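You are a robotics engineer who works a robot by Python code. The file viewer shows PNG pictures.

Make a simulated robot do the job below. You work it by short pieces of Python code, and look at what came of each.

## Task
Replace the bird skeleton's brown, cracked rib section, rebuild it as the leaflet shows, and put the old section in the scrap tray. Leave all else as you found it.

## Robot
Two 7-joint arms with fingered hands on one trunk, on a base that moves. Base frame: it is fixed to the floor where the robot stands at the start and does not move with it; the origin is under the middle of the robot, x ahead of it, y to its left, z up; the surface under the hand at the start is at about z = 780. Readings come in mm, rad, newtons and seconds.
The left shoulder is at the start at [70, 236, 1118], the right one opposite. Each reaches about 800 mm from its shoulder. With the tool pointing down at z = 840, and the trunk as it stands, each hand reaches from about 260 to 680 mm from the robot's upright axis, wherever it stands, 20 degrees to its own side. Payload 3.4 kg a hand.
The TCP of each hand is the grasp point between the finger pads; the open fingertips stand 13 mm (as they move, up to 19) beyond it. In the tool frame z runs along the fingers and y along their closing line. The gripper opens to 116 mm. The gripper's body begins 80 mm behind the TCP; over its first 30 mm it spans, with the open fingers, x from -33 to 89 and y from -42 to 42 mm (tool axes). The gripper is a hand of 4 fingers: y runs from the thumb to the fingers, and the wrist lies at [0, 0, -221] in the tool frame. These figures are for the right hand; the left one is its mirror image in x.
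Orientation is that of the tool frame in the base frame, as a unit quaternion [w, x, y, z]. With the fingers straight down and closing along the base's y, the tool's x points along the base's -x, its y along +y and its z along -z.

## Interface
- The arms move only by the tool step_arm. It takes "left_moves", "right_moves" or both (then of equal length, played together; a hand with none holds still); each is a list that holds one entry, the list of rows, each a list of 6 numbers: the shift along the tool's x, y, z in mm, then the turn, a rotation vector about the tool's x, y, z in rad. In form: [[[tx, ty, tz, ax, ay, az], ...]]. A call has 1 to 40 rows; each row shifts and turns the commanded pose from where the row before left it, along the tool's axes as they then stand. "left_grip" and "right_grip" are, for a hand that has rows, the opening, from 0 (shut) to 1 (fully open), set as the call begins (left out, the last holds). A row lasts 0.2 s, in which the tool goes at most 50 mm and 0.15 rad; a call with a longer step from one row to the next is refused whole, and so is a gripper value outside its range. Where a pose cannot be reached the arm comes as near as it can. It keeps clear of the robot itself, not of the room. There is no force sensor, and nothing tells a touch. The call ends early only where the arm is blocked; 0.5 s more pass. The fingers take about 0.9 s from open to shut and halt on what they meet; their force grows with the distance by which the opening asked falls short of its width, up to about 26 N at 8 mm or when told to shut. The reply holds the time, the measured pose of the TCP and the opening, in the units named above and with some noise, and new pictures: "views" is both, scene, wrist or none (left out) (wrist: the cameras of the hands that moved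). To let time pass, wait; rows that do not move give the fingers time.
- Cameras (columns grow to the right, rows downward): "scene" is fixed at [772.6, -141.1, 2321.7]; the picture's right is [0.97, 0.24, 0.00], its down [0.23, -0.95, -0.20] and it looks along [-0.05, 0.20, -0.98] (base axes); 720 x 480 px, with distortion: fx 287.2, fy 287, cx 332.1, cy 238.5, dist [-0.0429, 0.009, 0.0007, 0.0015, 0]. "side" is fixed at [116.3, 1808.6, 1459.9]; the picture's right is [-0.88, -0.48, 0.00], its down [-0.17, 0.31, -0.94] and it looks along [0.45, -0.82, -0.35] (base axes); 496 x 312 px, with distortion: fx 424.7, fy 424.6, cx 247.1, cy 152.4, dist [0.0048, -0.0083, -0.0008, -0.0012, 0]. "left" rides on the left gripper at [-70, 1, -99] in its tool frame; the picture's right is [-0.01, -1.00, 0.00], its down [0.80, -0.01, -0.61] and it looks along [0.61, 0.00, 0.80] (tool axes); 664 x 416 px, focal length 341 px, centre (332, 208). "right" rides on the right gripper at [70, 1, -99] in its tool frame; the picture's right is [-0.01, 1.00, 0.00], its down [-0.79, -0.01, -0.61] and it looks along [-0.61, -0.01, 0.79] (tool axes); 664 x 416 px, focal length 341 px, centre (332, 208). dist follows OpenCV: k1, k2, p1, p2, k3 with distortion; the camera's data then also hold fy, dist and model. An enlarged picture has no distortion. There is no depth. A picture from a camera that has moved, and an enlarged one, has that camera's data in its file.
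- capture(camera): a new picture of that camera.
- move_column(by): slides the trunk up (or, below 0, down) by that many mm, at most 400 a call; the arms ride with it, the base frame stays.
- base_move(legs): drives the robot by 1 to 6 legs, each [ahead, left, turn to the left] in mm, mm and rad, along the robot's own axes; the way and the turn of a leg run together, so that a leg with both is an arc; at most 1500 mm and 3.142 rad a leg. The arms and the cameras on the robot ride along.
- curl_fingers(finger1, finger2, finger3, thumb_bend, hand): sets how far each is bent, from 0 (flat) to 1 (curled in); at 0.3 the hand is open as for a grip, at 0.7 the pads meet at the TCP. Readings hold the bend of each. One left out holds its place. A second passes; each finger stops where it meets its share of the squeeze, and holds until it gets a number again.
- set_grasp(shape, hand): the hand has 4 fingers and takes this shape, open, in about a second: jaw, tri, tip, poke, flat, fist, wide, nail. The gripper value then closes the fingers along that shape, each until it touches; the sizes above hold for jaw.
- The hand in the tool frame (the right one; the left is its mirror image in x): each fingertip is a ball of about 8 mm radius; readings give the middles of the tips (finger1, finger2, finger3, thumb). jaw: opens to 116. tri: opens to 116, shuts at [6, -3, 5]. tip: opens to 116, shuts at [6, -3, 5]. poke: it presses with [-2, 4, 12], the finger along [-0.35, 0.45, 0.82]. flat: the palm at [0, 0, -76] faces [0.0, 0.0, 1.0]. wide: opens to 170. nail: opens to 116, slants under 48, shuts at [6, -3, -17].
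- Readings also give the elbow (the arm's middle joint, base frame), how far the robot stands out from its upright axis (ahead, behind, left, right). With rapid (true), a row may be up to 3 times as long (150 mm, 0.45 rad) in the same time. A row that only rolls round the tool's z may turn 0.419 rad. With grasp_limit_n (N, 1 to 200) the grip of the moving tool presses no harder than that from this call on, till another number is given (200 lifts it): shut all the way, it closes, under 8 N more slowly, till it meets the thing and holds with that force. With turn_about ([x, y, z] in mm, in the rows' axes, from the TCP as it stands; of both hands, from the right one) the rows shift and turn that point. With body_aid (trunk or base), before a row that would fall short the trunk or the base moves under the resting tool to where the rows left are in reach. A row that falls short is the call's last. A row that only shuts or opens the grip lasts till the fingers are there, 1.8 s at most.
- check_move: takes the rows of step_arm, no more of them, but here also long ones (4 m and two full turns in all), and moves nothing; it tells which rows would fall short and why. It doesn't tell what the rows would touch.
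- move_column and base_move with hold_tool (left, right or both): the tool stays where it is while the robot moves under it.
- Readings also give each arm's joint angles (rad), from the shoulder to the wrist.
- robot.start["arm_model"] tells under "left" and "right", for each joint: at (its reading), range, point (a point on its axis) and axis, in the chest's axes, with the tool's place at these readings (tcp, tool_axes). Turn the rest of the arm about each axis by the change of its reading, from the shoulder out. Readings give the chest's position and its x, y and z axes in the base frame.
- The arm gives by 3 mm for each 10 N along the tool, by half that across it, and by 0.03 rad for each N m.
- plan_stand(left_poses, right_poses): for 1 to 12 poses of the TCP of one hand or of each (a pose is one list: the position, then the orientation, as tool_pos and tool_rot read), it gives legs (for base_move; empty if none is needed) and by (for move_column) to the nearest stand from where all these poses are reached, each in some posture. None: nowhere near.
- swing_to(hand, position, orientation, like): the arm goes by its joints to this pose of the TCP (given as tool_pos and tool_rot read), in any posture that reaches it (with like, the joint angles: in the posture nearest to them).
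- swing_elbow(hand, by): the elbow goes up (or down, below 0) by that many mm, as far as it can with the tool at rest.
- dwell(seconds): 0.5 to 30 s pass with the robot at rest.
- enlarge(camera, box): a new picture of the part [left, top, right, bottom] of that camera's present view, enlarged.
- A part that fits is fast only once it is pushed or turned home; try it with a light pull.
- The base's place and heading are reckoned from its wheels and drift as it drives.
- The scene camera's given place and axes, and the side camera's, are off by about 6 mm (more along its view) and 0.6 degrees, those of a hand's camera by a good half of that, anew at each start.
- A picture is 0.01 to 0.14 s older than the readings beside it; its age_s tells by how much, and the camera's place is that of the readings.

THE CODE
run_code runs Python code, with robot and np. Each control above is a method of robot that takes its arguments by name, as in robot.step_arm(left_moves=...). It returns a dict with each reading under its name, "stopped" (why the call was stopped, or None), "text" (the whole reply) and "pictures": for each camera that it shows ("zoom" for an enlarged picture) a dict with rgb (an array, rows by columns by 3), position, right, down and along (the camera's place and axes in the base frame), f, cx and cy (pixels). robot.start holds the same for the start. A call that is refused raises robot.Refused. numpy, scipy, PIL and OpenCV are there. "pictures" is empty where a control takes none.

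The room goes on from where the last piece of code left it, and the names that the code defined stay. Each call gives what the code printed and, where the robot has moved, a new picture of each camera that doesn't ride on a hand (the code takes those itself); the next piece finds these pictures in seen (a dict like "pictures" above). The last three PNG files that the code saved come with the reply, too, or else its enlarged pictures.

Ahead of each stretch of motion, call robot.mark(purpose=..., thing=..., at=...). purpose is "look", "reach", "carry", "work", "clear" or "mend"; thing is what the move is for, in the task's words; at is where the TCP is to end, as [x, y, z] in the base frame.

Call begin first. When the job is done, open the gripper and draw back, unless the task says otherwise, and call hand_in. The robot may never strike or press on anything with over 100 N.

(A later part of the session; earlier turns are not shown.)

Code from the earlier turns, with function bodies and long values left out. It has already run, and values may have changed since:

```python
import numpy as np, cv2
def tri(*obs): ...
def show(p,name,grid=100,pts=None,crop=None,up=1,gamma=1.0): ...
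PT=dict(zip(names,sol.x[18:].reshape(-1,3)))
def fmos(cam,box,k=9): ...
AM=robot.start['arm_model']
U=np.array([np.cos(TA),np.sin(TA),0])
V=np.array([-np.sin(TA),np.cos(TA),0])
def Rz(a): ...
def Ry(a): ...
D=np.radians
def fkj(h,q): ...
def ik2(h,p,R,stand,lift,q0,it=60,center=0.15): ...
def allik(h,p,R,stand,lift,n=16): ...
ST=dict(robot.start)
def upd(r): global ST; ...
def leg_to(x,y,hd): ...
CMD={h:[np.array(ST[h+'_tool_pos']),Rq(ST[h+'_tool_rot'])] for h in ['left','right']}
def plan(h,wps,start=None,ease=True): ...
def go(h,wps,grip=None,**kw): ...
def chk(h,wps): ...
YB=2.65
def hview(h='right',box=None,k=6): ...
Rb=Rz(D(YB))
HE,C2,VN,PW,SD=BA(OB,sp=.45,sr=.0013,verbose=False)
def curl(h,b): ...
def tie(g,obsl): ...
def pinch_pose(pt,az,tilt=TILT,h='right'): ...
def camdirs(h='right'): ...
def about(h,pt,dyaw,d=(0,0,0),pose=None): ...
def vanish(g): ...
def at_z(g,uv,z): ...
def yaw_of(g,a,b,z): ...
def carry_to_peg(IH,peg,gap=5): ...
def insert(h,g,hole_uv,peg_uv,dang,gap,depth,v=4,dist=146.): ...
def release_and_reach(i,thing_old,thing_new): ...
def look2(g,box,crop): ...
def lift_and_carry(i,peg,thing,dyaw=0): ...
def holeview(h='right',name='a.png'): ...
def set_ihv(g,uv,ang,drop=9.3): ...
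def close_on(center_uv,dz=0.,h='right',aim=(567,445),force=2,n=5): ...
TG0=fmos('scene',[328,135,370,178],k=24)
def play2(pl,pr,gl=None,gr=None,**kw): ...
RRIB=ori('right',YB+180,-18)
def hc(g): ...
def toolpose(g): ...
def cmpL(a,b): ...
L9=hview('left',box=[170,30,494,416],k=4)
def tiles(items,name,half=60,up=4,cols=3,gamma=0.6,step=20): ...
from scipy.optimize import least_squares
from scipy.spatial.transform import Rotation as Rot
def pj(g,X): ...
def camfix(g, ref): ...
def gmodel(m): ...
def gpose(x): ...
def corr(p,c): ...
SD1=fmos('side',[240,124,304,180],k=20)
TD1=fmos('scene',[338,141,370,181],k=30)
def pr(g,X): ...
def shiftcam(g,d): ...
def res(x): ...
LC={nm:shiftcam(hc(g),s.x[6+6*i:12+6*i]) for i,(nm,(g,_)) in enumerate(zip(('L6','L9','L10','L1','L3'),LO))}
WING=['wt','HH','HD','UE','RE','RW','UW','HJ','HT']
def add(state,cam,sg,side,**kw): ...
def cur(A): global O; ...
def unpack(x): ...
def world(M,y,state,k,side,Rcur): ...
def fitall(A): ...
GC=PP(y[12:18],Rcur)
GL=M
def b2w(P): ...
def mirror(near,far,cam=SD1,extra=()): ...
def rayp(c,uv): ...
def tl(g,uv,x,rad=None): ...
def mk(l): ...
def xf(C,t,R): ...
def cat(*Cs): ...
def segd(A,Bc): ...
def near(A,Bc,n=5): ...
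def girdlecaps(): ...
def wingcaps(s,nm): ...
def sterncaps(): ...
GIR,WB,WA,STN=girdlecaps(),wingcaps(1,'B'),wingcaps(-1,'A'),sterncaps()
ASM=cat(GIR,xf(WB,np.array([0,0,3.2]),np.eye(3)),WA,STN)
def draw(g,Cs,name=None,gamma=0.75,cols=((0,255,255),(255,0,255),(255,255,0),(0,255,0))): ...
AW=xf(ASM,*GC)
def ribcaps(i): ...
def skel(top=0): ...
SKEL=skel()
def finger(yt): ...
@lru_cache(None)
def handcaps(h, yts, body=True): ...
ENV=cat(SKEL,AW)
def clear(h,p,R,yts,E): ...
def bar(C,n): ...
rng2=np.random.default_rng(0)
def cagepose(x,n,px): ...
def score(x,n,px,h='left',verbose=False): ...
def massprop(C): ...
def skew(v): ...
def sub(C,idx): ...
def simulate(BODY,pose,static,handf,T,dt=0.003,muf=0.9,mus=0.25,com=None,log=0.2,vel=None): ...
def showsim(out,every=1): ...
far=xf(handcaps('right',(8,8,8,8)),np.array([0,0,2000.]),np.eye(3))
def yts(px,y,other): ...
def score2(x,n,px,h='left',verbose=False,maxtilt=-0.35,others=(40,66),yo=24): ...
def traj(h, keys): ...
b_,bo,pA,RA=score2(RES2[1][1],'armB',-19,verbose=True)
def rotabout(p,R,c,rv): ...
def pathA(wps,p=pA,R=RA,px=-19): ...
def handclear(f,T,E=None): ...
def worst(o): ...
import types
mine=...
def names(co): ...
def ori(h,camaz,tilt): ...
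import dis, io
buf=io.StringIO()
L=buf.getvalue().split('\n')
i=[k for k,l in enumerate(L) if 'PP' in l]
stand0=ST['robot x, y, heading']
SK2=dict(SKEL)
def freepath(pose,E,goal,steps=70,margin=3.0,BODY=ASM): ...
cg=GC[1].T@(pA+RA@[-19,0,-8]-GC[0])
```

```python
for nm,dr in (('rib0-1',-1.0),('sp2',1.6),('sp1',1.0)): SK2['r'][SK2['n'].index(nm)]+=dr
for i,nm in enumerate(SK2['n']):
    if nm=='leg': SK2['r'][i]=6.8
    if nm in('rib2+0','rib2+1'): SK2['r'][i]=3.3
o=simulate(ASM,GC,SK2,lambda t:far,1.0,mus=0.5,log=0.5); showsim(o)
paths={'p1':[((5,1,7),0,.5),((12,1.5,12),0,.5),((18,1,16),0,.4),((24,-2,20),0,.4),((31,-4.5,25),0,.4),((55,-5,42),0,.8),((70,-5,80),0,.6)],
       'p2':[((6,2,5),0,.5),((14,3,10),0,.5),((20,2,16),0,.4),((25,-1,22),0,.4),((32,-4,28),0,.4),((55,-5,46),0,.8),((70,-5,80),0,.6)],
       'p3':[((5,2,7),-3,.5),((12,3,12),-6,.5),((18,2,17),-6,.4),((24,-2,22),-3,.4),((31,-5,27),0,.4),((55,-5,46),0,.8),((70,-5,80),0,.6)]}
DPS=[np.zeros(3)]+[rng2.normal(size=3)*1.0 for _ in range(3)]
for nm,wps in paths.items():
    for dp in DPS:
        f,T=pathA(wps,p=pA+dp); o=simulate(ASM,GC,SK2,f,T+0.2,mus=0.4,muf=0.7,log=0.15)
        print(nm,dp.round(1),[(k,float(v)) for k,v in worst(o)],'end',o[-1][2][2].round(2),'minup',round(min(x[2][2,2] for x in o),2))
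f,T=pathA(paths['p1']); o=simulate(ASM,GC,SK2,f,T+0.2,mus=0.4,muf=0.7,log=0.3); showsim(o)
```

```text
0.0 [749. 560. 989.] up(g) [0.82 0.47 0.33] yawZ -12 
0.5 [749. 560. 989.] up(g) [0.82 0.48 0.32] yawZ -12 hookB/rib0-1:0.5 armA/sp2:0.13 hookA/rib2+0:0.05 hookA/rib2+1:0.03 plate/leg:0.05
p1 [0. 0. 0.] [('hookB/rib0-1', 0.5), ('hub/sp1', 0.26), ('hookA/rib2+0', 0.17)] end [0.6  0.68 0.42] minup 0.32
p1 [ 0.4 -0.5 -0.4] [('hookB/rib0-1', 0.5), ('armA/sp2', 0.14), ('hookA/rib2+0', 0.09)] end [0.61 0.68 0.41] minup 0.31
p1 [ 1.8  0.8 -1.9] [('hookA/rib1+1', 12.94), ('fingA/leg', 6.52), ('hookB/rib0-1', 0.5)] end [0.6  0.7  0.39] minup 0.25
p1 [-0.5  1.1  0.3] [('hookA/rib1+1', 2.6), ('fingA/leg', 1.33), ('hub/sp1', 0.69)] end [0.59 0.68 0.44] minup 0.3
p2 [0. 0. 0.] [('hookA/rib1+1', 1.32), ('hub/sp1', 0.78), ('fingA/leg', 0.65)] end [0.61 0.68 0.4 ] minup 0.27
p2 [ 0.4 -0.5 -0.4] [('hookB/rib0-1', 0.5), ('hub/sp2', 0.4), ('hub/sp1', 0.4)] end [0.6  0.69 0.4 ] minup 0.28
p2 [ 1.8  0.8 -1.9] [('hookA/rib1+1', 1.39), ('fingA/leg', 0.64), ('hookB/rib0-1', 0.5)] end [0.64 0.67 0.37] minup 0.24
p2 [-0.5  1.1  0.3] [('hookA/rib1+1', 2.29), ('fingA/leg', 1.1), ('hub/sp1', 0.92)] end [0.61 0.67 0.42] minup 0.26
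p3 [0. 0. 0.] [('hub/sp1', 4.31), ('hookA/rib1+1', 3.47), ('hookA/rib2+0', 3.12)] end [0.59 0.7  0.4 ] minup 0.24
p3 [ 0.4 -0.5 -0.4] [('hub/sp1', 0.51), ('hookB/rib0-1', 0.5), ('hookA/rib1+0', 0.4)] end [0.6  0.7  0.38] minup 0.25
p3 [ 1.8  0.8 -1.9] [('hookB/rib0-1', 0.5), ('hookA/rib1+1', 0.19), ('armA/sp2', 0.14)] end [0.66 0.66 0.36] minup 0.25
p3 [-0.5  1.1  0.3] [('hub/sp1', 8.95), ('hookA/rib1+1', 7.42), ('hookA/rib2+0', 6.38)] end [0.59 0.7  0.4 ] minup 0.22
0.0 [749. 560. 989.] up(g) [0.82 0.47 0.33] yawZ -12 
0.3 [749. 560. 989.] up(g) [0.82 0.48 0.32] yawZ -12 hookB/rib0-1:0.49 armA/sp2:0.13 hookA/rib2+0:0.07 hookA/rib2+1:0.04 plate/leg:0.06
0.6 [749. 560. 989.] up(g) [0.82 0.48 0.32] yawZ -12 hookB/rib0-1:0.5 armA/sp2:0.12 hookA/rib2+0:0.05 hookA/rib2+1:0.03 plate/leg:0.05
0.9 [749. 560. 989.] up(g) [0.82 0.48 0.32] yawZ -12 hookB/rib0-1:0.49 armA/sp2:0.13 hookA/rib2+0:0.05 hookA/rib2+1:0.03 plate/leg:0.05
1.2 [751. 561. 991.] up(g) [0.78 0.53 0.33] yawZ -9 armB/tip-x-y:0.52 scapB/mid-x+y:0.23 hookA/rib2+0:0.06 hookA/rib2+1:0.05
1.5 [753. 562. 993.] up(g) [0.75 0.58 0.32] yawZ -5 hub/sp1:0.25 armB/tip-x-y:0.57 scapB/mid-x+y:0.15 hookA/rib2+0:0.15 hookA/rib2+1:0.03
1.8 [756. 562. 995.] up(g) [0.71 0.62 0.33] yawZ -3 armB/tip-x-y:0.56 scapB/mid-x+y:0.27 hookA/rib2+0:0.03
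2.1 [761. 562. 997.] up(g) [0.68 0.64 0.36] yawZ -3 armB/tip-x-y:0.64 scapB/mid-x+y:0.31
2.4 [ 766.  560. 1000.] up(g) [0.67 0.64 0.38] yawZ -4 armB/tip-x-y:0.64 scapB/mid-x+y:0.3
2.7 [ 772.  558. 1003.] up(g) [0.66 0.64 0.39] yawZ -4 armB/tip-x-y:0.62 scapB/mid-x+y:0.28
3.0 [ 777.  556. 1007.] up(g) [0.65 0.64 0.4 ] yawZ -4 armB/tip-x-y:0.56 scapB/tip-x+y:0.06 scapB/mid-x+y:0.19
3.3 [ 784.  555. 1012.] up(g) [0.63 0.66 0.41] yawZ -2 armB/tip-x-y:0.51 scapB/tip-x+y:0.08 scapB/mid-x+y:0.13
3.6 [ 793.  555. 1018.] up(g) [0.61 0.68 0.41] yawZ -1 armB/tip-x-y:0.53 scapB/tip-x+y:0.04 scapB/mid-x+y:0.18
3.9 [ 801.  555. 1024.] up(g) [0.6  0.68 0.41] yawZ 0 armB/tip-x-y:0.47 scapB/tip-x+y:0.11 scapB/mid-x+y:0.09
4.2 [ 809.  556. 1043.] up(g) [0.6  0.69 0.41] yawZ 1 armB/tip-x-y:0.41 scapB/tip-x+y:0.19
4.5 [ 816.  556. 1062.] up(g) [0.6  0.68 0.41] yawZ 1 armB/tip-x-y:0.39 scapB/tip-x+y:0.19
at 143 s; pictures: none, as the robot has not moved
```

```python
f,T=pathA(paths['p1']); o=simulate(ASM,GC,SK2,f,T+0.2,mus=0.4,muf=0.7,log=0.3); oend=o[-1]; pe,Re=f.pose(99); c0=pe+Re@[-19,0,-8]
Q=Rz(np.pi); c1=np.array([700,604,1250.]); flip=lambda p,R:(c1+Q@(p-c0),Q@R)
pe2,Re2=flip(pe,Re); a2=flip(*oend[1:3]); print(Re2.round(2))
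HANG={}
for nm,Rt in (('as is',Re2),('vert',ori('left',-90,0)),('out20',ori('left',-90,20)),('fwd20',Ry(-D(20))@ori('left',-90,0)),('fwd20out15',Ry(-D(20))@ori('left',-90,15)),('back15',Ry(D(15))@ori('left',-90,0))):
    g=traj('left',[(0,pe2,Re2,yts(-19,6,66)),(1.2,c1-Rt@[-19,0,-8],Rt,yts(-19,6,66))])
    for mu in (0.7,0.08):
        o2=simulate(ASM,a2,None,g,3.0,muf=mu,log=0.5); t,p,R,fc=o2[-1]; HANG[nm,mu]=(Rt,p,R)
        print(nm,mu,'z',Rt[:,2].round(2),'up',R[2].round(2),'Y',R[:,1].round(2),'cage in girdle',(R.T@(c1-p)).round(0),list(fc))
```

```text
[[ 0.02  0.92  0.38]
 [ 0.99 -0.07  0.13]
 [ 0.15  0.38 -0.91]]
as is 0.7 z [ 0.38  0.13 -0.91] up [0.6  0.69 0.42] Y [0.29 0.67 0.69] cage in girdle [ -9.  30. -17.] [('armB', 'tip-x-y'), ('scapB', 'tip-x+y')]
as is 0.08 z [ 0.38  0.13 -0.91] up [0.56 0.72 0.41] Y [0.13 0.68 0.72] cage in girdle [ -9.  34. -17.] [('armB', 'tip-x-y'), ('corB', 'tip-x-y'), ('scapB', 'tip-x+y'), ('humB', 'mid-x+y'), ('ulnaB', 'tip+x+y')]
vert 0.7 z [ 0.  0. -1.] up [0.53 0.54 0.65] Y [0.29 0.79 0.54] cage in girdle [ -9.  34. -16.] [('armB', 'tip-x-y'), ('scapB', 'tip-x+y'), ('humB', 'mid-x+y'), ('ulnaB', 'tip+x+y')]
vert 0.08 z [ 0.  0. -1.] up [0.66 0.54 0.52] Y [0.21 0.82 0.54] cage in girdle [-10.  35. -14.] [('armB', 'tip-x-y'), ('corB', 'tip-x-y'), ('scapB', 'tip-x+y'), ('humB', 'mid-x+y'), ('ulnaB', 'tip+x+y')]
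out20 0.7 z [ 0.   -0.34 -0.94] up [0.61 0.26 0.75] Y [0.36 0.9  0.26] cage in girdle [ -9.  32. -17.] [('armB', 'tip-x-y'), ('scapB', 'tip-x+y'), ('humB', 'mid-x+y'), ('ulnaB', 'tip+x+y')]
out20 0.08 z [ 0.   -0.34 -0.94] up [0.76 0.26 0.6 ] Y [0.29 0.92 0.26] cage in girdle [ -9.  32. -15.] [('armB', 'tip-x-y'), ('scapB', 'tip-x+y'), ('humB', 'mid-x+y'), ('ulnaB', 'tip+x+y')]
fwd20 0.7 z [ 0.34  0.   -0.94] up [0.58 0.67 0.46] Y [0.19 0.72 0.67] cage in girdle [ -8.  30. -18.] [('armB', 'tip-x-y'), ('scapB', 'tip-x+y')]
fwd20 0.08 z [ 0.34  0.   -0.94] up [0.63 0.6  0.49] Y [0.14 0.78 0.6 ] cage in girdle [ -9.  34. -17.] [('armB', 'tip-x-y'), ('corB', 'tip-x-y'), ('scapB', 'tip-x+y'), ('humB', 'mid-x+y'), ('ulnaB', 'tip+x+y')]
fwd20out15 0.7 z [ 0.33 -0.26 -0.91] up [0.76 0.45 0.47] Y [0.23 0.86 0.45] cage in girdle [ -9.  32. -17.] [('armB', 'tip-x-y'), ('scapB', 'tip-x+y'), ('humB', 'mid-x+y'), ('ulnaB', 'tip+x+y')]
fwd20out15 0.08 z [ 0.33 -0.26 -0.91] up [0.73 0.42 0.55] Y [0.24 0.88 0.42] cage in girdle [ -8.  34. -18.] [('armB', 'tip-x-y'), ('scapB', 'tip-x+y'), ('humB', 'mid-x+y'), ('ulnaB', 'tip+x+y')]
back15 0.7 z [-0.26  0.   -0.97] up [0.43 0.45 0.78] Y [0.38 0.81 0.45] cage in girdle [-10.  34. -15.] [('armB', 'tip-x-y'), ('corB', 'tip-x-y'), ('scapB', 'tip-x+y'), ('humB', 'mid-x+y'), ('ulnaB', 'tip+x+y')]
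back15 0.08 z [-0.26  0.   -0.97] up [0.59 0.44 0.68] Y [0.33 0.84 0.44] cage in girdle [-10.  35. -13.] [('armB', 'tip-x-y'), ('corB', 'tip-x-y'), ('scapB', 'tip-x+y'), ('humB', 'mid-x+y'), ('ulnaB', 'mid+x+y')]
at 143 s; pictures: none, as the robot has not moved
```

```python
def corApose(x,pose):
    # right hand in the girdle frame: x along the collar bar A, rolled by x[0], place along bar x[1], depth x[2], small turns x[3:5], side shift x[5]
    a,b=bar(GIR,'corA'); d=(b-a)/np.linalg.norm(b-a); z=np.array([0,0,-1.]); z-=d*(z@d); z/=np.linalg.norm(z)
    R=np.c_[d,np.cross(z,d),z]@Rot.from_rotvec([x[0],0,0]).as_matrix()@Rot.from_rotvec([0,x[3],x[4]]).as_matrix()
    p=a+(b-a)*x[1]-R@[0,x[5],x[2]]
    return pose[0]+pose[1]@p,pose[1]@R
def scoreA(x,hang,verbose=False):
    Rt,p,R=hang; W=xf(ASM,p,R); HL=xf(handcaps('left',yts(-19,6,66)),c1-Rt@[-19,0,-8],Rt); E=cat(W,HL)
    q,Q=corApose(x,(p,R))
    s1=min([clear('right',q,Q,(y,)*4,E) for y in (7,20)]+[clear('right',q-Q[:,2]*d,Q,(20,)*4,E) for d in (15,30)])
    # levelled about the left ring
    cgl=R.T@(c1-p); pl=c1-cgl; q2,Q2=corApose(x,(pl,np.eye(3)))
    s2=clear('right',q2,Q2,(7,)*4,HL)
    if verbose: return s1,s2,q,Q,q2,Q2,near(xf(handcaps('right',(7,)*4),q,Q),E,4)
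    return min(s1,s2-3,4)-max(0,x[2]+12)-abs(x[0])*0.3
for key in (('vert',0.7),('out20',0.7),('out20',0.08),('fwd20out15',0.7)):
    best=None
    for r0 in (-0.8,-0.3,0.3,0.8):
        x=np.array([r0,0.55,-15,0,0,0]); sc=scoreA(x,HANG[key])
        for it in range(150):
            x2=x+rng2.normal(size=6)*[.1,.04,2,.08,.08,1]*rng2.choice([1,.3]); s2=scoreA(x2,HANG[key])
            if s2>sc: sc,x=s2,x2
        if best is None or sc>best[0]: best=(sc,x)
    v=scoreA(best[1],HANG[key],True); print(key,best[1].round(2),round(v[0],1),round(v[1],1),'z hang',v[3][:,2].round(2),'z level',v[5][:,2].round(2),v[6])
```

```text
('vert', 0.7) [ -0.5    0.56 -15.16  -0.03  -0.01   1.68] 4.0 10.6 z hang [ 0.96  0.2  -0.18] z level [ 0.37  0.34 -0.86] [('tip-x+y', 'corA', 4.0), ('tip+x+y', 'corA', 4.3), ('mid-x+y', 'armA', 5.5), ('tip-x+y', 'armA', 5.9)]
('out20', 0.7) [ -0.57   0.55 -14.12   0.    -0.03   0.8 ] 3.8 22.5 z hang [ 0.94  0.16 -0.29] z level [ 0.37  0.41 -0.83] [('tip+x+y', 'corA', 3.8), ('tip-x+y', 'corA', 4.7), ('tip-x-y', 'corA', 5.1), ('tip+x-y', 'corA', 6.0)]
('out20', 0.08) [ -0.54   0.56 -13.56  -0.02  -0.01   0.52] 3.8 20.5 z hang [ 0.98  0.14 -0.12] z level [ 0.38  0.38 -0.84] [('tip-x+y', 'corA', 4.1), ('tip+x+y', 'corA', 4.2), ('tip-x-y', 'corA', 4.5), ('tip+x-y', 'corA', 5.5)]
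('fwd20out15', 0.7) [ -0.52   0.54 -15.12  -0.09  -0.09   1.37] 3.8 14.8 z hang [0.99 0.07 0.08] z level [ 0.43  0.33 -0.84] [('tip+x+y', 'corA', 4.0), ('tip-x-y', 'corA', 4.1), ('tip-x+y', 'corA', 4.7), ('mid+x+y', 'corA', 5.0)]
at 143 s; pictures: none, as the robot has not moved
```

```python
U2,V2=np.array(U[:2]),np.array(V[:2]); print(np.array(stand0[:2])@U2,np.array(stand0[:2])@V2)
def stnd(u,v,hd=-0.215): return list(u*U2+v*V2)+[hd]
tests=[('pre',pA-RA[:,2]*130,RA),('grasp',pA,RA),('out',pA+[60,-5,50],RA),('high',np.array([740,500,1290.]),ori('left',90,0)),('hang',np.array([600,720,1280.]),ori('left',-90,0)),('hangfwd',np.array([600,720,1280.]),Ry(-D(20))@ori('left',-90,0))]
for st_,lift in ((stnd(108,534),100),(stnd(108,534),180),(stnd(108,480),180)):
    print(np.round(st_,1),lift)
    for nm,p,R in tests:
        so=allik('left',p,R,st_,lift,8); print('  ',nm,[(s_[0].round(1).tolist(),round(float(s_[1]),2)) for s_ in so[:2]])
    so=allik('right',b2w([-27,0,1003]),RRIB,st_,lift,8); print('   rib',[(s_[0].round(1).tolist(),round(float(s_[1]),2)) for s_ in so[:2]])
    so=allik('right',b2w([-27,0,1165]),RRIB,st_,lift,8); print('   ribup',[(s_[0].round(1).tolist(),round(float(s_[1]),2)) for s_ in so[:2]])
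```

```text
105.15457885529317 693.99803641348
[215.8 500.3  -0.2] 100
   pre [([1.8, 0.4, -1.7, 0.9, -1.0, 1.9, 0.7], 0.14), ([1.7, 0.4, -1.4, 0.9, 1.9, -2.0, -2.4], 0.03)]
   grasp [([1.4, 0.5, -1.4, 1.3, 1.8, -1.7, -2.2], 0.29)]
   out [([1.6, 0.3, -1.7, 0.7, -1.1, 1.8, 0.7], 0.22), ([1.5, 0.3, -1.3, 0.7, 1.8, -1.9, -2.4], 0.12)]
   high [([2.2, 0.3, -1.7, 0.9, -1.1, 2.0, 0.9], 0.05)]
   hang [([0.0, 2.2, 0.6, 1.9, -0.8, 1.9, -2.3], 0.12)]
   hangfwd [([0.3, 2.1, 0.5, 2.1, 2.2, -1.7, 0.9], 0.28), ([0.3, 2.1, 0.5, 2.1, -0.9, 1.7, -2.2], 0.28)]
   rib [([1.6, -0.2, -1.6, 1.2, 1.3, -1.5, -0.3], 0.16), ([1.7, -0.3, -1.7, 1.2, -1.7, 1.3, 2.8], 0.15)]
   ribup [([2.1, -0.3, -1.6, 1.1, -1.3, 1.5, 2.7], 0.11), ([2.0, -0.3, -1.5, 1.1, 1.6, -1.6, -0.5], 0.11)]
[215.8 500.3  -0.2] 180
   pre [([1.6, 0.4, -1.7, 0.9, -1.1, 1.7, 0.7], 0.27)]
   grasp [([1.4, 0.5, -1.7, 1.2, -1.3, 1.5, 0.8], 0.5), ([1.2, 0.5, -1.4, 1.2, 1.7, -1.6, -2.3], 0.39)]
   out [([1.5, 0.3, -1.6, 0.7, -1.2, 1.7, 0.6], 0.32)]
   high []
   hang [([0.1, 2.0, 0.5, 2.1, 2.3, -1.7, 0.9], 0.27)]
   hangfwd [([0.5, 2.0, 0.2, 2.4, -1.1, 1.6, -2.1], 0.12), ([0.5, 1.9, 0.2, 2.4, 2.0, -1.6, 1.0], 0.12)]
   rib [([1.4, -0.3, -1.7, 1.2, -2.0, 1.3, 2.8], 0.14)]
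   ribup [([1.8, -0.3, -1.5, 1.2, 1.5, -1.5, -0.4], 0.15), ([1.9, -0.3, -1.7, 1.2, -1.5, 1.4, 2.8], 0.14)]
[204.7 447.4  -0.2] 180
   pre [([1.6, 0.5, -1.7, 0.9, -1.1, 1.8, 0.6], 0.23), ([1.9, -0.3, 2.4, 0.9, 1.0, 1.7, -0.2], 0.06)]
   grasp [([1.4, 0.6, -1.7, 1.2, -1.3, 1.5, 0.7], 0.48)]
   out [([1.5, 0.4, -1.7, 0.8, -1.2, 1.7, 0.5], 0.32), ([1.4, 0.4, -1.3, 0.8, 1.7, -1.8, -2.6], 0.21)]
   high [([2.1, 0.5, -1.7, 1.3, -1.1, 1.8, 1.0], 0.19), ([2.0, 0.6, -1.5, 1.3, 1.9, -1.9, -2.1], 0.09)]
   hang [([0.3, 2.0, 0.2, 2.1, 2.2, -1.8, 0.7], 0.25)]
   hangfwd [([0.9, 2.0, -0.2, 2.3, -1.1, 1.6, -2.3], 0.18), ([1.4, 1.7, -0.6, 2.3, -1.3, 1.9, -2.2], 0.12)]
   rib []
   ribup []
at 143 s; pictures: none, as the robot has not moved
```

```python
def ride(fn,**kw):
    # base or column move; the commanded poses ride along
    b0=np.array(ST['robot x, y, heading']); old={h:(CMD[h][0].copy(),CMD[h][1].copy()) for h in CMD}
    r=getattr(robot,fn)(**kw); upd(r); b1=np.array(ST['robot x, y, heading']); Q=Rz(b1[2]-b0[2])
    for h in CMD:
        if kw.get('hold_tool') in (h,'both'): continue
        p,R=old[h]; CMD[h]=[np.r_[b1[:2],0]+Q@(p-np.r_[b0[:2],0])+[0,0,kw.get('by',0)],Q@R]
    print(fn,r['stopped'],ST['t'],b1,ST['trunk travel left (down, up)'],{h:(np.array(ST[h+'_tool_pos'])-CMD[h][0]).round(1) for h in CMD})
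    return r
robot.mark(purpose='mend',thing='fallen shoulder piece with wings and breastbone',at=[float(v) for v in pA])
ride('move_column',by=80)
s1=stnd(108,534); ride('base_move',legs=[leg_to(*s1)])
pre=pA-RA[:,2]*75
Rm=Rz(D(90))@ori('left',YB-90,20)
print(CMD['left'][0])
chk('left',[(np.array([720,440,1215.]),Rz(D(80))@ori('left',YB-90,15),30,40),(np.array([745,490,1140.]),Rz(D(-10))@RA,30,30),(pre,RA,20),(pA,RA,20)])
```

```text
move_column None 144.7 [246.   657.4   -0.21] [-805.0, 135.0] {'left': array([-0.5, -1.3, -0.3]), 'right': array([ 2.2, -1.6, -0.9])}
base_move None 147.0 [218.1  498.1   -0.22] [-805.0, 135.0] {'left': array([-3.9,  2.4,  1.4]), 'right': array([-2. ,  1.7, -0.5])}
[ 699.27  412.22 1237.74]
32 rows
left hand would fall short: row 10, 11, 12, 13, 14, 15, 16, 17, 18, 19, 20, 21, 22, 23, 24, 25, 26, 27, 28, 29, 30, 31 (row 10: joint 1, 2 at its end (1 is at the shoulder); short by 4.0 mm and 0.122 rad; another posture of the arm reaches the last pose; with body_aid the robot looks for a place from which the rows are in reach)
left fingertips at the last pose, as now bent (base frame): [[710.0, 533.0, 982.0], [713.0, 496.0, 990.0], [721.0, 496.0, 987.0], [720.0, 533.0, 979.0]]
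at 147 s; pictures: scene, side
```

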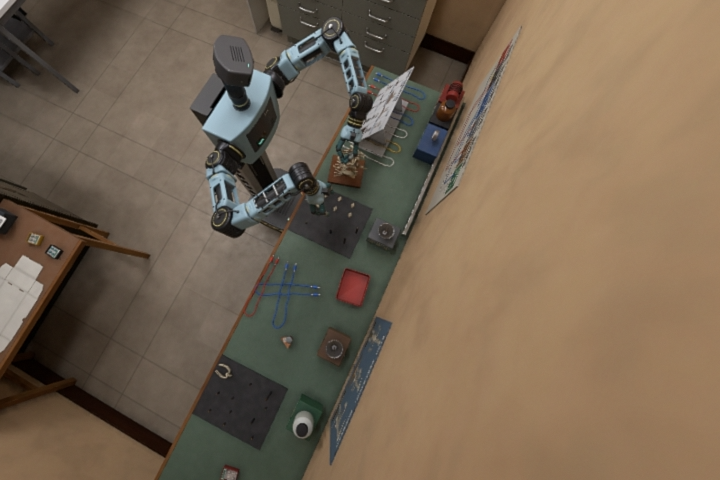

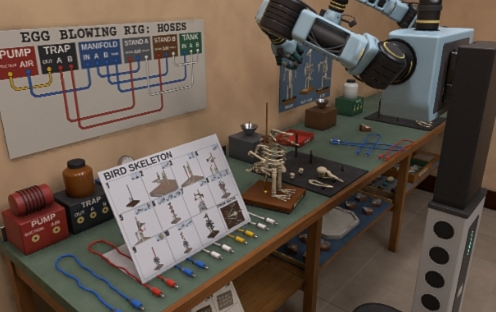

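```python
def quat(R): q=Rot.from_matrix(R).as_quat(); return [float(q[3])]+[float(v) for v in q[:3]]
def rmat(q): return Rot.from_quat([q[1],q[2],q[3],q[0]]).as_matrix()
def resync(h): CMD[h]=[np.array(ST[h+'_tool_pos'],float),rmat(ST[h+'_tool_rot'])]
resync('left'); resync('right')
stand=ST['robot x, y, heading']; print(stand,ST['chest axes'],ST['left_joint angles'])
ps_=np.array([715,470,1230.]); Rs_=Rz(D(-25))@ori('left',90,0); Rs_=Ry(D(0))@Rs_
r_=ik2('left',ps_,Rs_,stand,180,np.array([1.8,0.6,-1.7,1.3,-1.1,1.7,0.5])); print(r_)
q0=np.array(ST['left_joint angles']); q1=r_[0]
print([type(v) for v in fkj('left',q0)],[np.shape(v) for v in fkj('left',q0)])
def fkw(h,q,stand,lift):
    o=fkj(h,q); Q=Rz(stand[2]); c=np.r_[stand[:2],0]+Q@[4.6,0,1119.2+lift]; return c+Q@o[0],Q@o[1]
for f_ in np.linspace(0,1,9):
    p,R=fkw('left',q0+(q1-q0)*f_,stand,180); print(round(f_,2),p.round(0),R[:,2].round(2))
```

```text
[218.1, 498.1, -0.216] [[0.9771, -0.2129, -0.0027], [0.2129, 0.9771, -0.0005], [0.0028, -0.0001, 1.0]] [-0.948, 2.402, 1.082, 1.772, -0.539, 0.815, -2.232]
(array([ 2.02,  0.42, -1.72,  1.44, -1.17,  1.67,  0.79]), np.float64(3.0559930231242933e-13), np.float64(0.3397126380712048), array([ 588.28,  744.41, 1410.9 ]))
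[<class 'numpy.ndarray'>, <class 'numpy.ndarray'>, <class 'numpy.ndarray'>, <class 'numpy.ndarray'>] [(3,), (3, 3), (7, 3), (6, 7)]
0.0 [ 693.  413. 1243.] [-0.1  -0.73 -0.68]
0.12 [ 778.  568. 1280.] [ 0.2  -0.67 -0.72]
0.25 [ 798.  699. 1289.] [ 0.35 -0.65 -0.68]
0.38 [ 792.  754. 1257.] [ 0.36 -0.71 -0.6 ]
0.5 [ 787.  721. 1217.] [ 0.22 -0.81 -0.54]
0.62 [ 775.  630. 1200.] [-0.01 -0.85 -0.53]
0.75 [ 745.  533. 1204.] [-0.22 -0.73 -0.65]
0.88 [ 714.  474. 1211.] [-0.24 -0.42 -0.87]
1.0 [ 715.  470. 1230.] [ 0. -0. -1.]
at 147 s; pictures: none, as the robot has not moved
```

```python
robot.mark(purpose='mend',thing='fallen shoulder piece with wings and breastbone',at=[float(v) for v in ps_])
try:
    r=robot.swing_to(hand='left',position=[float(v) for v in ps_],orientation=quat(Rs_),like=[float(v) for v in q1]); upd(r)
    CMD['left']=[ps_.copy(),Rs_.copy()]
    print(r['stopped'],ST['t'],ST['left_tool_pos'],ST['left_joint angles'],np.degrees(Rot.from_matrix(rmat(ST['left_tool_rot'])@Rs_.T).as_rotvec()))
    pre=pA-RA[:,2]*75
    chk('left',[(np.array([745,510,1130.]),RA,30,30),(pre,RA,20),(pA,RA,20),(pA+[60,-5,50],RA,20)])
except robot.Refused as e: print(e)
```

```text
None 151.3 [713.7, 468.8, 1229.1] [2.028, 0.421, -1.709, 1.445, -1.164, 1.674, 0.796] [-0.12  0.19 -0.07]
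18 rows
every row is in reach
left fingertips at the last pose, as now bent (base frame): [[774.0, 528.0, 1031.0], [776.0, 490.0, 1039.0], [785.0, 490.0, 1036.0], [784.0, 527.0, 1027.0]]
at 151 s; pictures: scene, side
```

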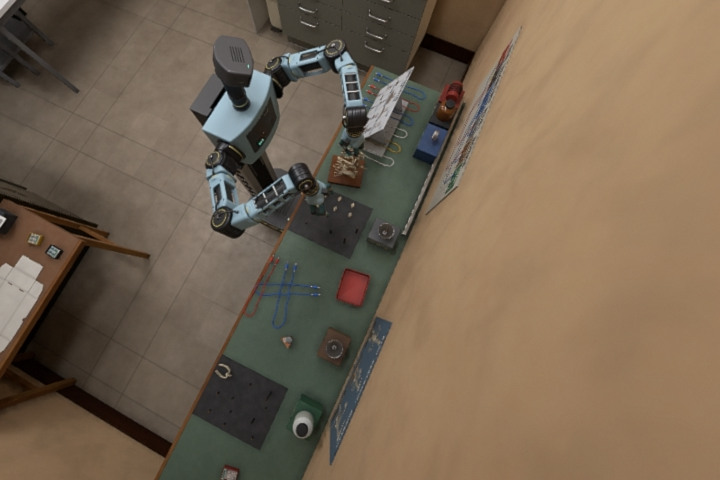

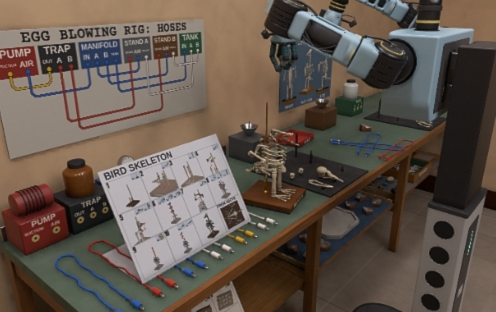

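```python
wps=[(np.array([745,508,1130.]),Rot.from_rotvec(0.75*Rot.from_matrix(RA@Rs_.T).as_rotvec()).as_matrix()@Rs_,36,40),(pre,RA,22)]
print(min(near(xf(handcaps('left',(66,)*4),p,R),ENV,1)[0][::-1] for p,R in plan('left',wps)))
robot.mark(purpose='mend',thing='fallen shoulder piece with wings and breastbone',at=[float(v) for v in pre])
go('left',wps,grip=1.0)
M1=hview('left',box=[60,0,604,416],k=2.4)
SM1=fmos('side',[240,110,304,180],k=16); TM1=fmos('scene',[335,135,375,181],k=24)
def handw(h,g=None):
    p,R=(np.array(ST[h+'_tool_pos']),rmat(ST[h+'_tool_rot'])); f=np.array(ST[h+'_fingertips'])
    ys=[0]*4
    for t in f: ys[(0 if t[0]>0 else 2)+(0 if (t[1]>0) else 1)]=round(abs(t[1]),1)
    return xf(handcaps(h,tuple(ys)),p,R)
draw(hc(M1),[SKEL,AW],'a.png'); draw(SM1,[SKEL,AW,handw('left')],'b.png'); show(M1,'c.png',gamma=0.75)
```

```text
(7.4, 'rod', 'prox-x+y')
left t 153.6 pos [ 749.6  523.  1051.3] off [ 0.01 -0.82 -2.95] rot(mrad) [-2.7  -1.36 -0.07] gap 115.7 q [1.618, 0.485, -1.798, 1.124, -1.063, 1.573, 0.759]
at 154 s; pictures: scene, side, a.png, b.png, c.png
```

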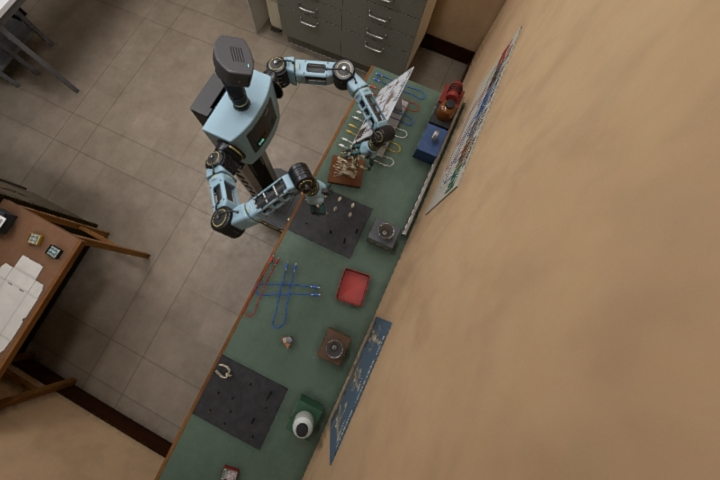

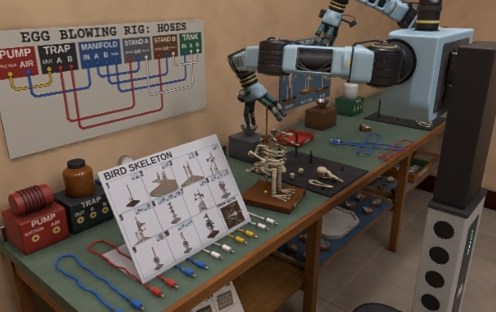

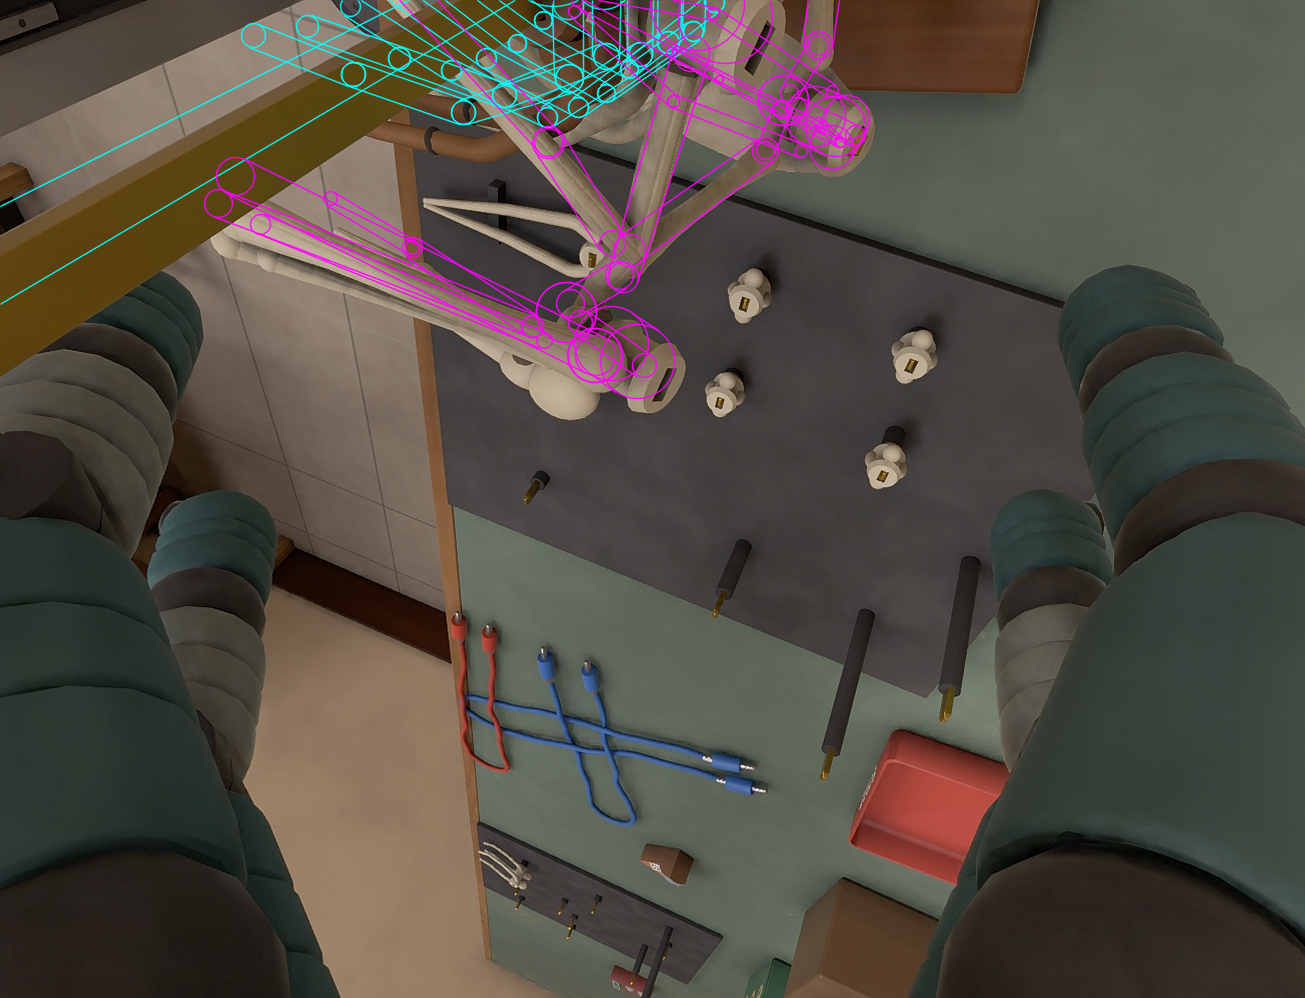

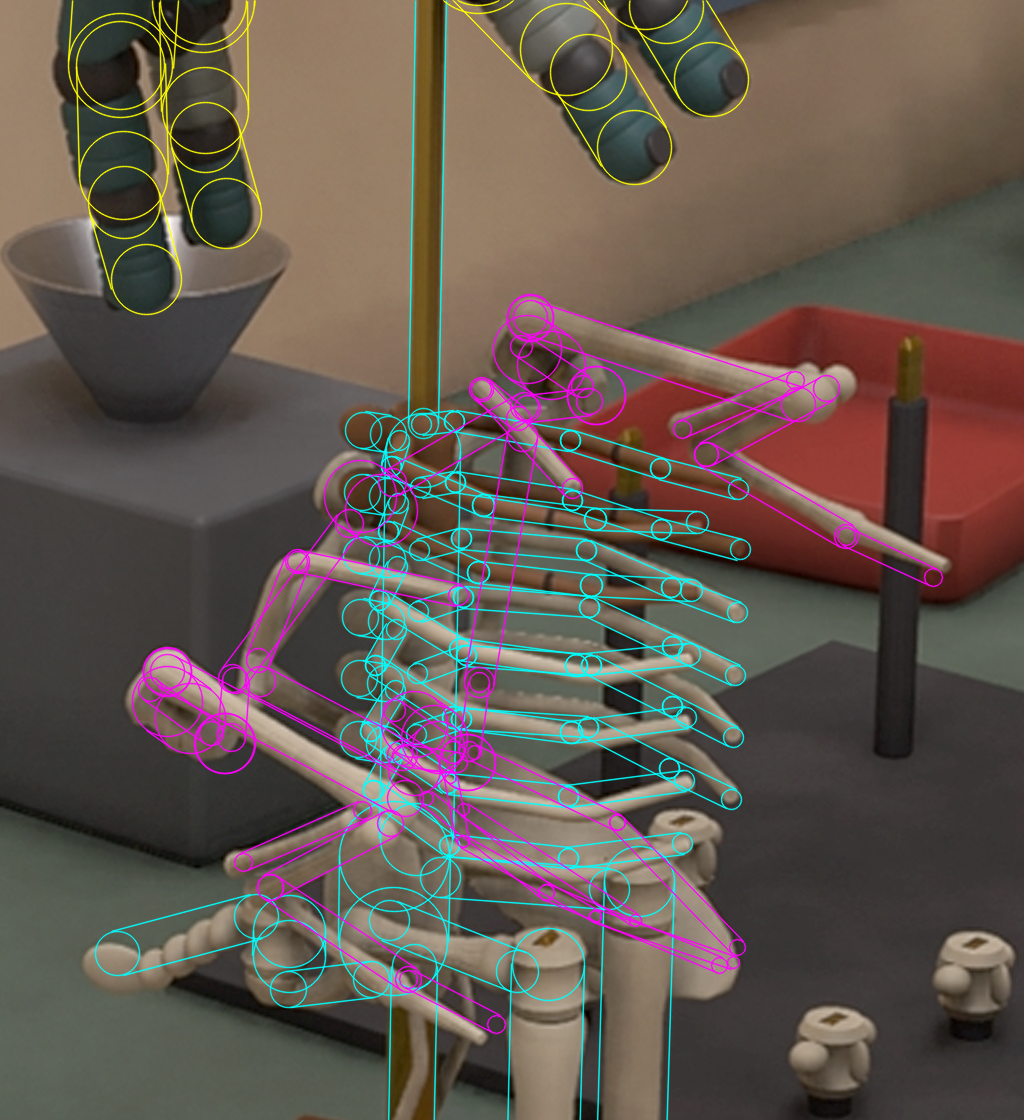

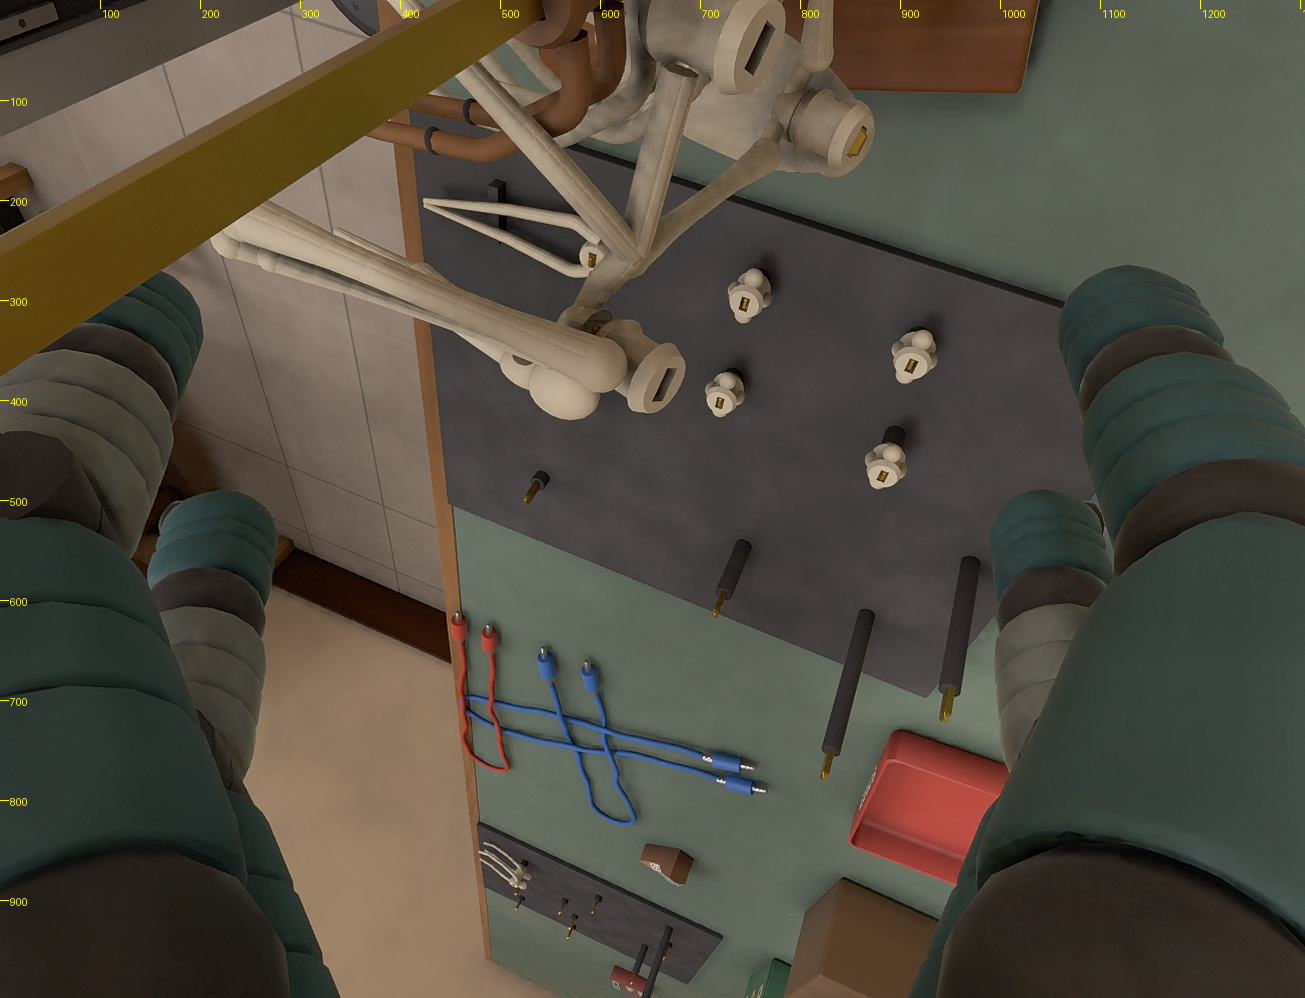

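```python
PW['P9']=PT['P9']+[0.3,0,-0.6]; PW['P10']=PT['P10']+[0.3,0,-0.6]
def tie6(g,obs,sp=4.0,sr=0.006,lines=(),verbose=True):
    c=hc(g)
    def res(d):
        q=shiftcam(c,d); r=[]
        for X,u,v in obs:
            X=PW[X] if isinstance(X,str) else X
            r+=list((pj(q,X)-(u,v))/np.hypot(1,0.6*g['f']/np.linalg.norm(X-c['position'])))
        for (a,b),u,v in lines:
            dv=rayp(q,(u,v)); n=np.cross(dv,b-a); r.append((a-q['position'])@n/np.linalg.norm(n)/0.4)
        return np.r_[r,d[:3]/[sp,sp,1.5],d[3:]/[0.003,0.003,sr]]
    s=least_squares(res,np.zeros(6),x_scale='jac'); d=s.x; p,R=toolpose(g); Q=Rot.from_rotvec(d[3:]).as_matrix()
    pt=c['position']+d[:3]+Q@(p-c['position'])
    if verbose: print('tie',d[:3].round(1),np.degrees(d[3:]).round(2),'res',s.fun.round(1),'tool',pt.round(1),'tool-cmd',(pt-g['cp']).round(1))
    return shiftcam(c,d),(pt,Q@R)
RODL=(PW['rod'].copy(),np.array([721.4,573.9,1012.]))
C1,TP1=tie6(M1,[('P1',592,259),('P3',744,303),('P4',719,402),('P5',911,365),('P6',882,475),('P7',527,501),('P8',715,615),('P9',945,719),('P10',825,777)],lines=[(RODL,100,243),(RODL,400,72)])
for k,side,uv in (('h',1,(759,45)),('wt',1,(664,380)),('sp',1,(860,140)),('ck',1,(763,153)),('HH',1,(600,363)),('ck',-1,(818,52))):
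    P=world.__globals__['GL'][k]*[1,side,1]+([0,0,3.2] if k in WING else 0); print(k,pj(C1,GC[0]+GC[1]@P).round(0),uv)
draw(C1,[SKEL,AW],'a.png')
M1z=hview('left',box=[220,0,440,180],k=6); show(M1z,'b.png',gamma=0.75,grid=50)
```

```text
tie [-0.9  2.4  2.8] [-0.11 -0.44 -0.49] res [-0.5  2.1  1.2 -0.8  1.4 -1.3 -0.  -3.   1.4 -1.5  0.3  0.4  1.  -0.8 -7.1  8.1  2.7 -2.7  0.9 -1.1 -0.2  0.6  1.9 -0.6 -2.5 -1.4] tool [ 749.   526.  1055.2] tool-cmd [-0.6  2.2  1. ]
h [764.  44.] (759, 45)
wt [668. 380.] (664, 380)
sp [863. 144.] (860, 140)
ck [768. 156.] (763, 153)
HH [606. 360.] (600, 363)
ck [819.  53.] (818, 52)
at 154 s; pictures: a.png, b.png
```

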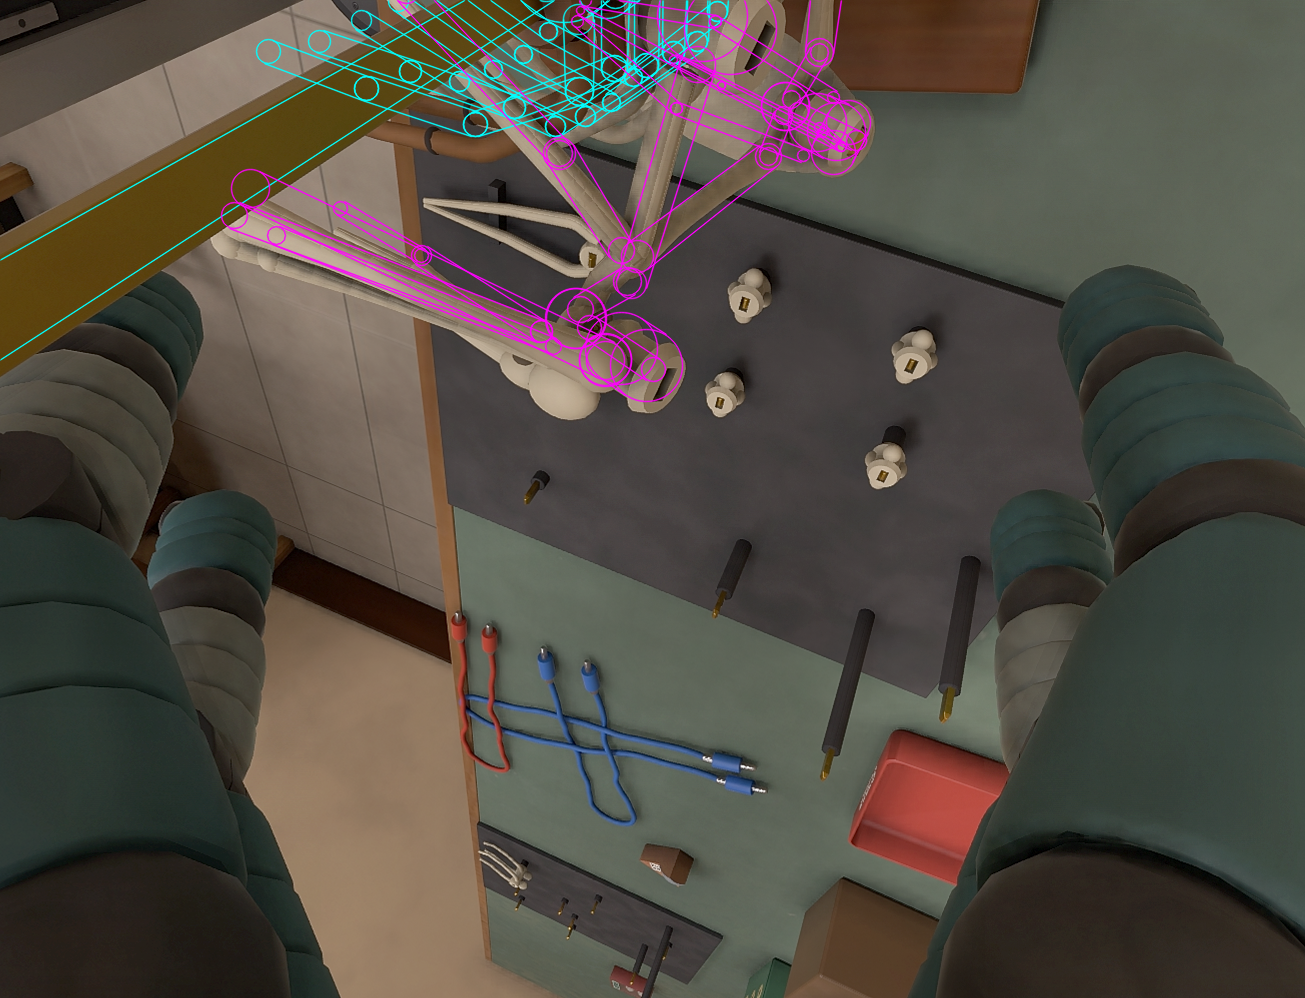

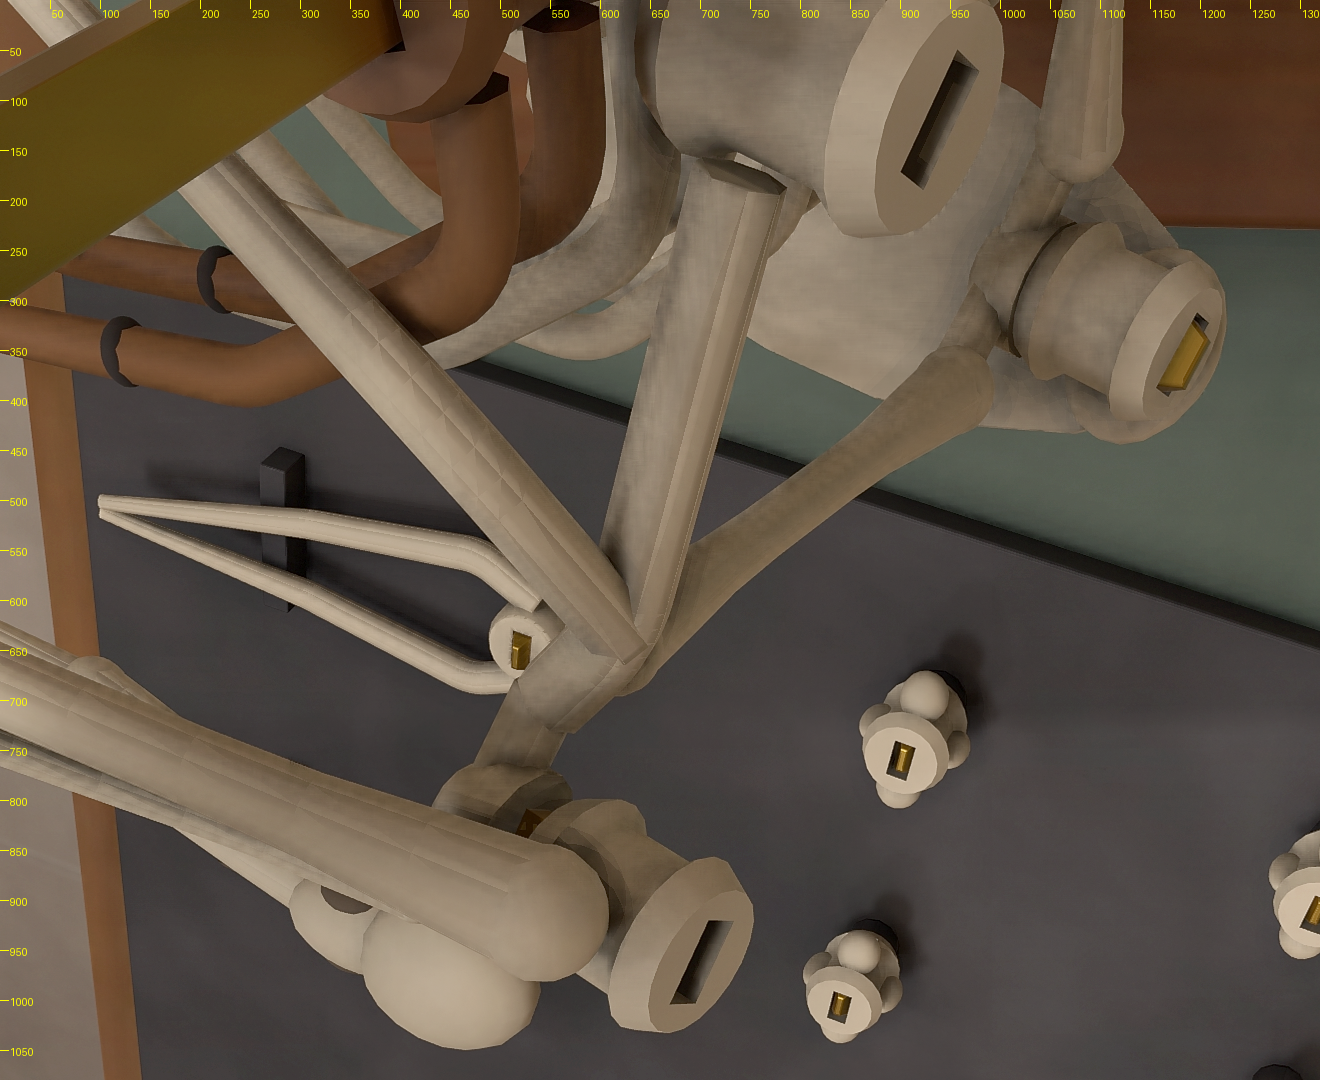

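```python
C1,TP1=tie6(M1,[('P1',592,259),('P3',744,303),('P4',719,402),('P5',911,365),('P6',882,475),('P7',527,501),('P8',715,615)],lines=[(RODL,100,243),(RODL,400,72)])
print('P9',tri((C1,945,719),(SD1,1137,145)),'P10',tri((C1,825,777),(SD1,789,258)),PT['P9'],PT['P10'])
z2m=lambda u,v:((u/6+220-60)*2.4,v/6*2.4)
for k,side,uv in (('h',1,z2m(939,119)),('wt',1,z2m(702,962)),('sp',1,z2m(1188,352)),('ck',1,z2m(950,385)),('HH',1,z2m(543,913))):
    P=GL[k]*[1,side,1]+([0,0,3.2] if k in WING else 0); print(k,pj(C1,GC[0]+GC[1]@P).round(0),np.round(uv))
tog=lambda X:(GC[1].T@(X-GC[0])).round(1)
print('scap root',tog(tri((C1,*z2m(632,650)),(TD1,447,690))[0]), 'arm root',tog(tri((C1,*z2m(738,175)),(TD1,541,541))[0]))
print('scap root L1',Rb.T@(tri((LC['L1'],712,388),(TG0,560,577))[0]-[721.6,573.8,1033.2]))
```

```text
tie [0.  3.  0.9] [-0.1   0.03 -0.09] res [-0.4  1.9  1.1  0.2  0.8 -0.5 -0.3 -0.9  0.5  0.5 -0.8 -0.5 -0.9 -0.1  0.7 -1.1  0.   0.8  0.6 -0.6  0.2 -0.3] tool [ 749.8  526.4 1053.6] tool-cmd [ 0.2  2.6 -0.7]
P9 (array([806.49, 155.45, 876.19]), array([36.85, 36.85])) P10 (array([785.39, 292.39, 942.64]), array([27.16, 27.16])) [818.38 234.36 904.98] [773.14 165.66 907.57]
h [761.  50.] [760.  48.]
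wt [662. 386.] [665. 385.]
sp [862. 149.] [859. 141.]
ck [767. 160.] [764. 154.]
HH [600. 365.] [601. 365.]
scap root [-11.2  41.2 -11.5] arm root [  0.4   8.1 -12.1]
scap root L1 [ -9.93 -40.42 -10.11]
at 154 s; pictures: none, as the robot has not moved
```

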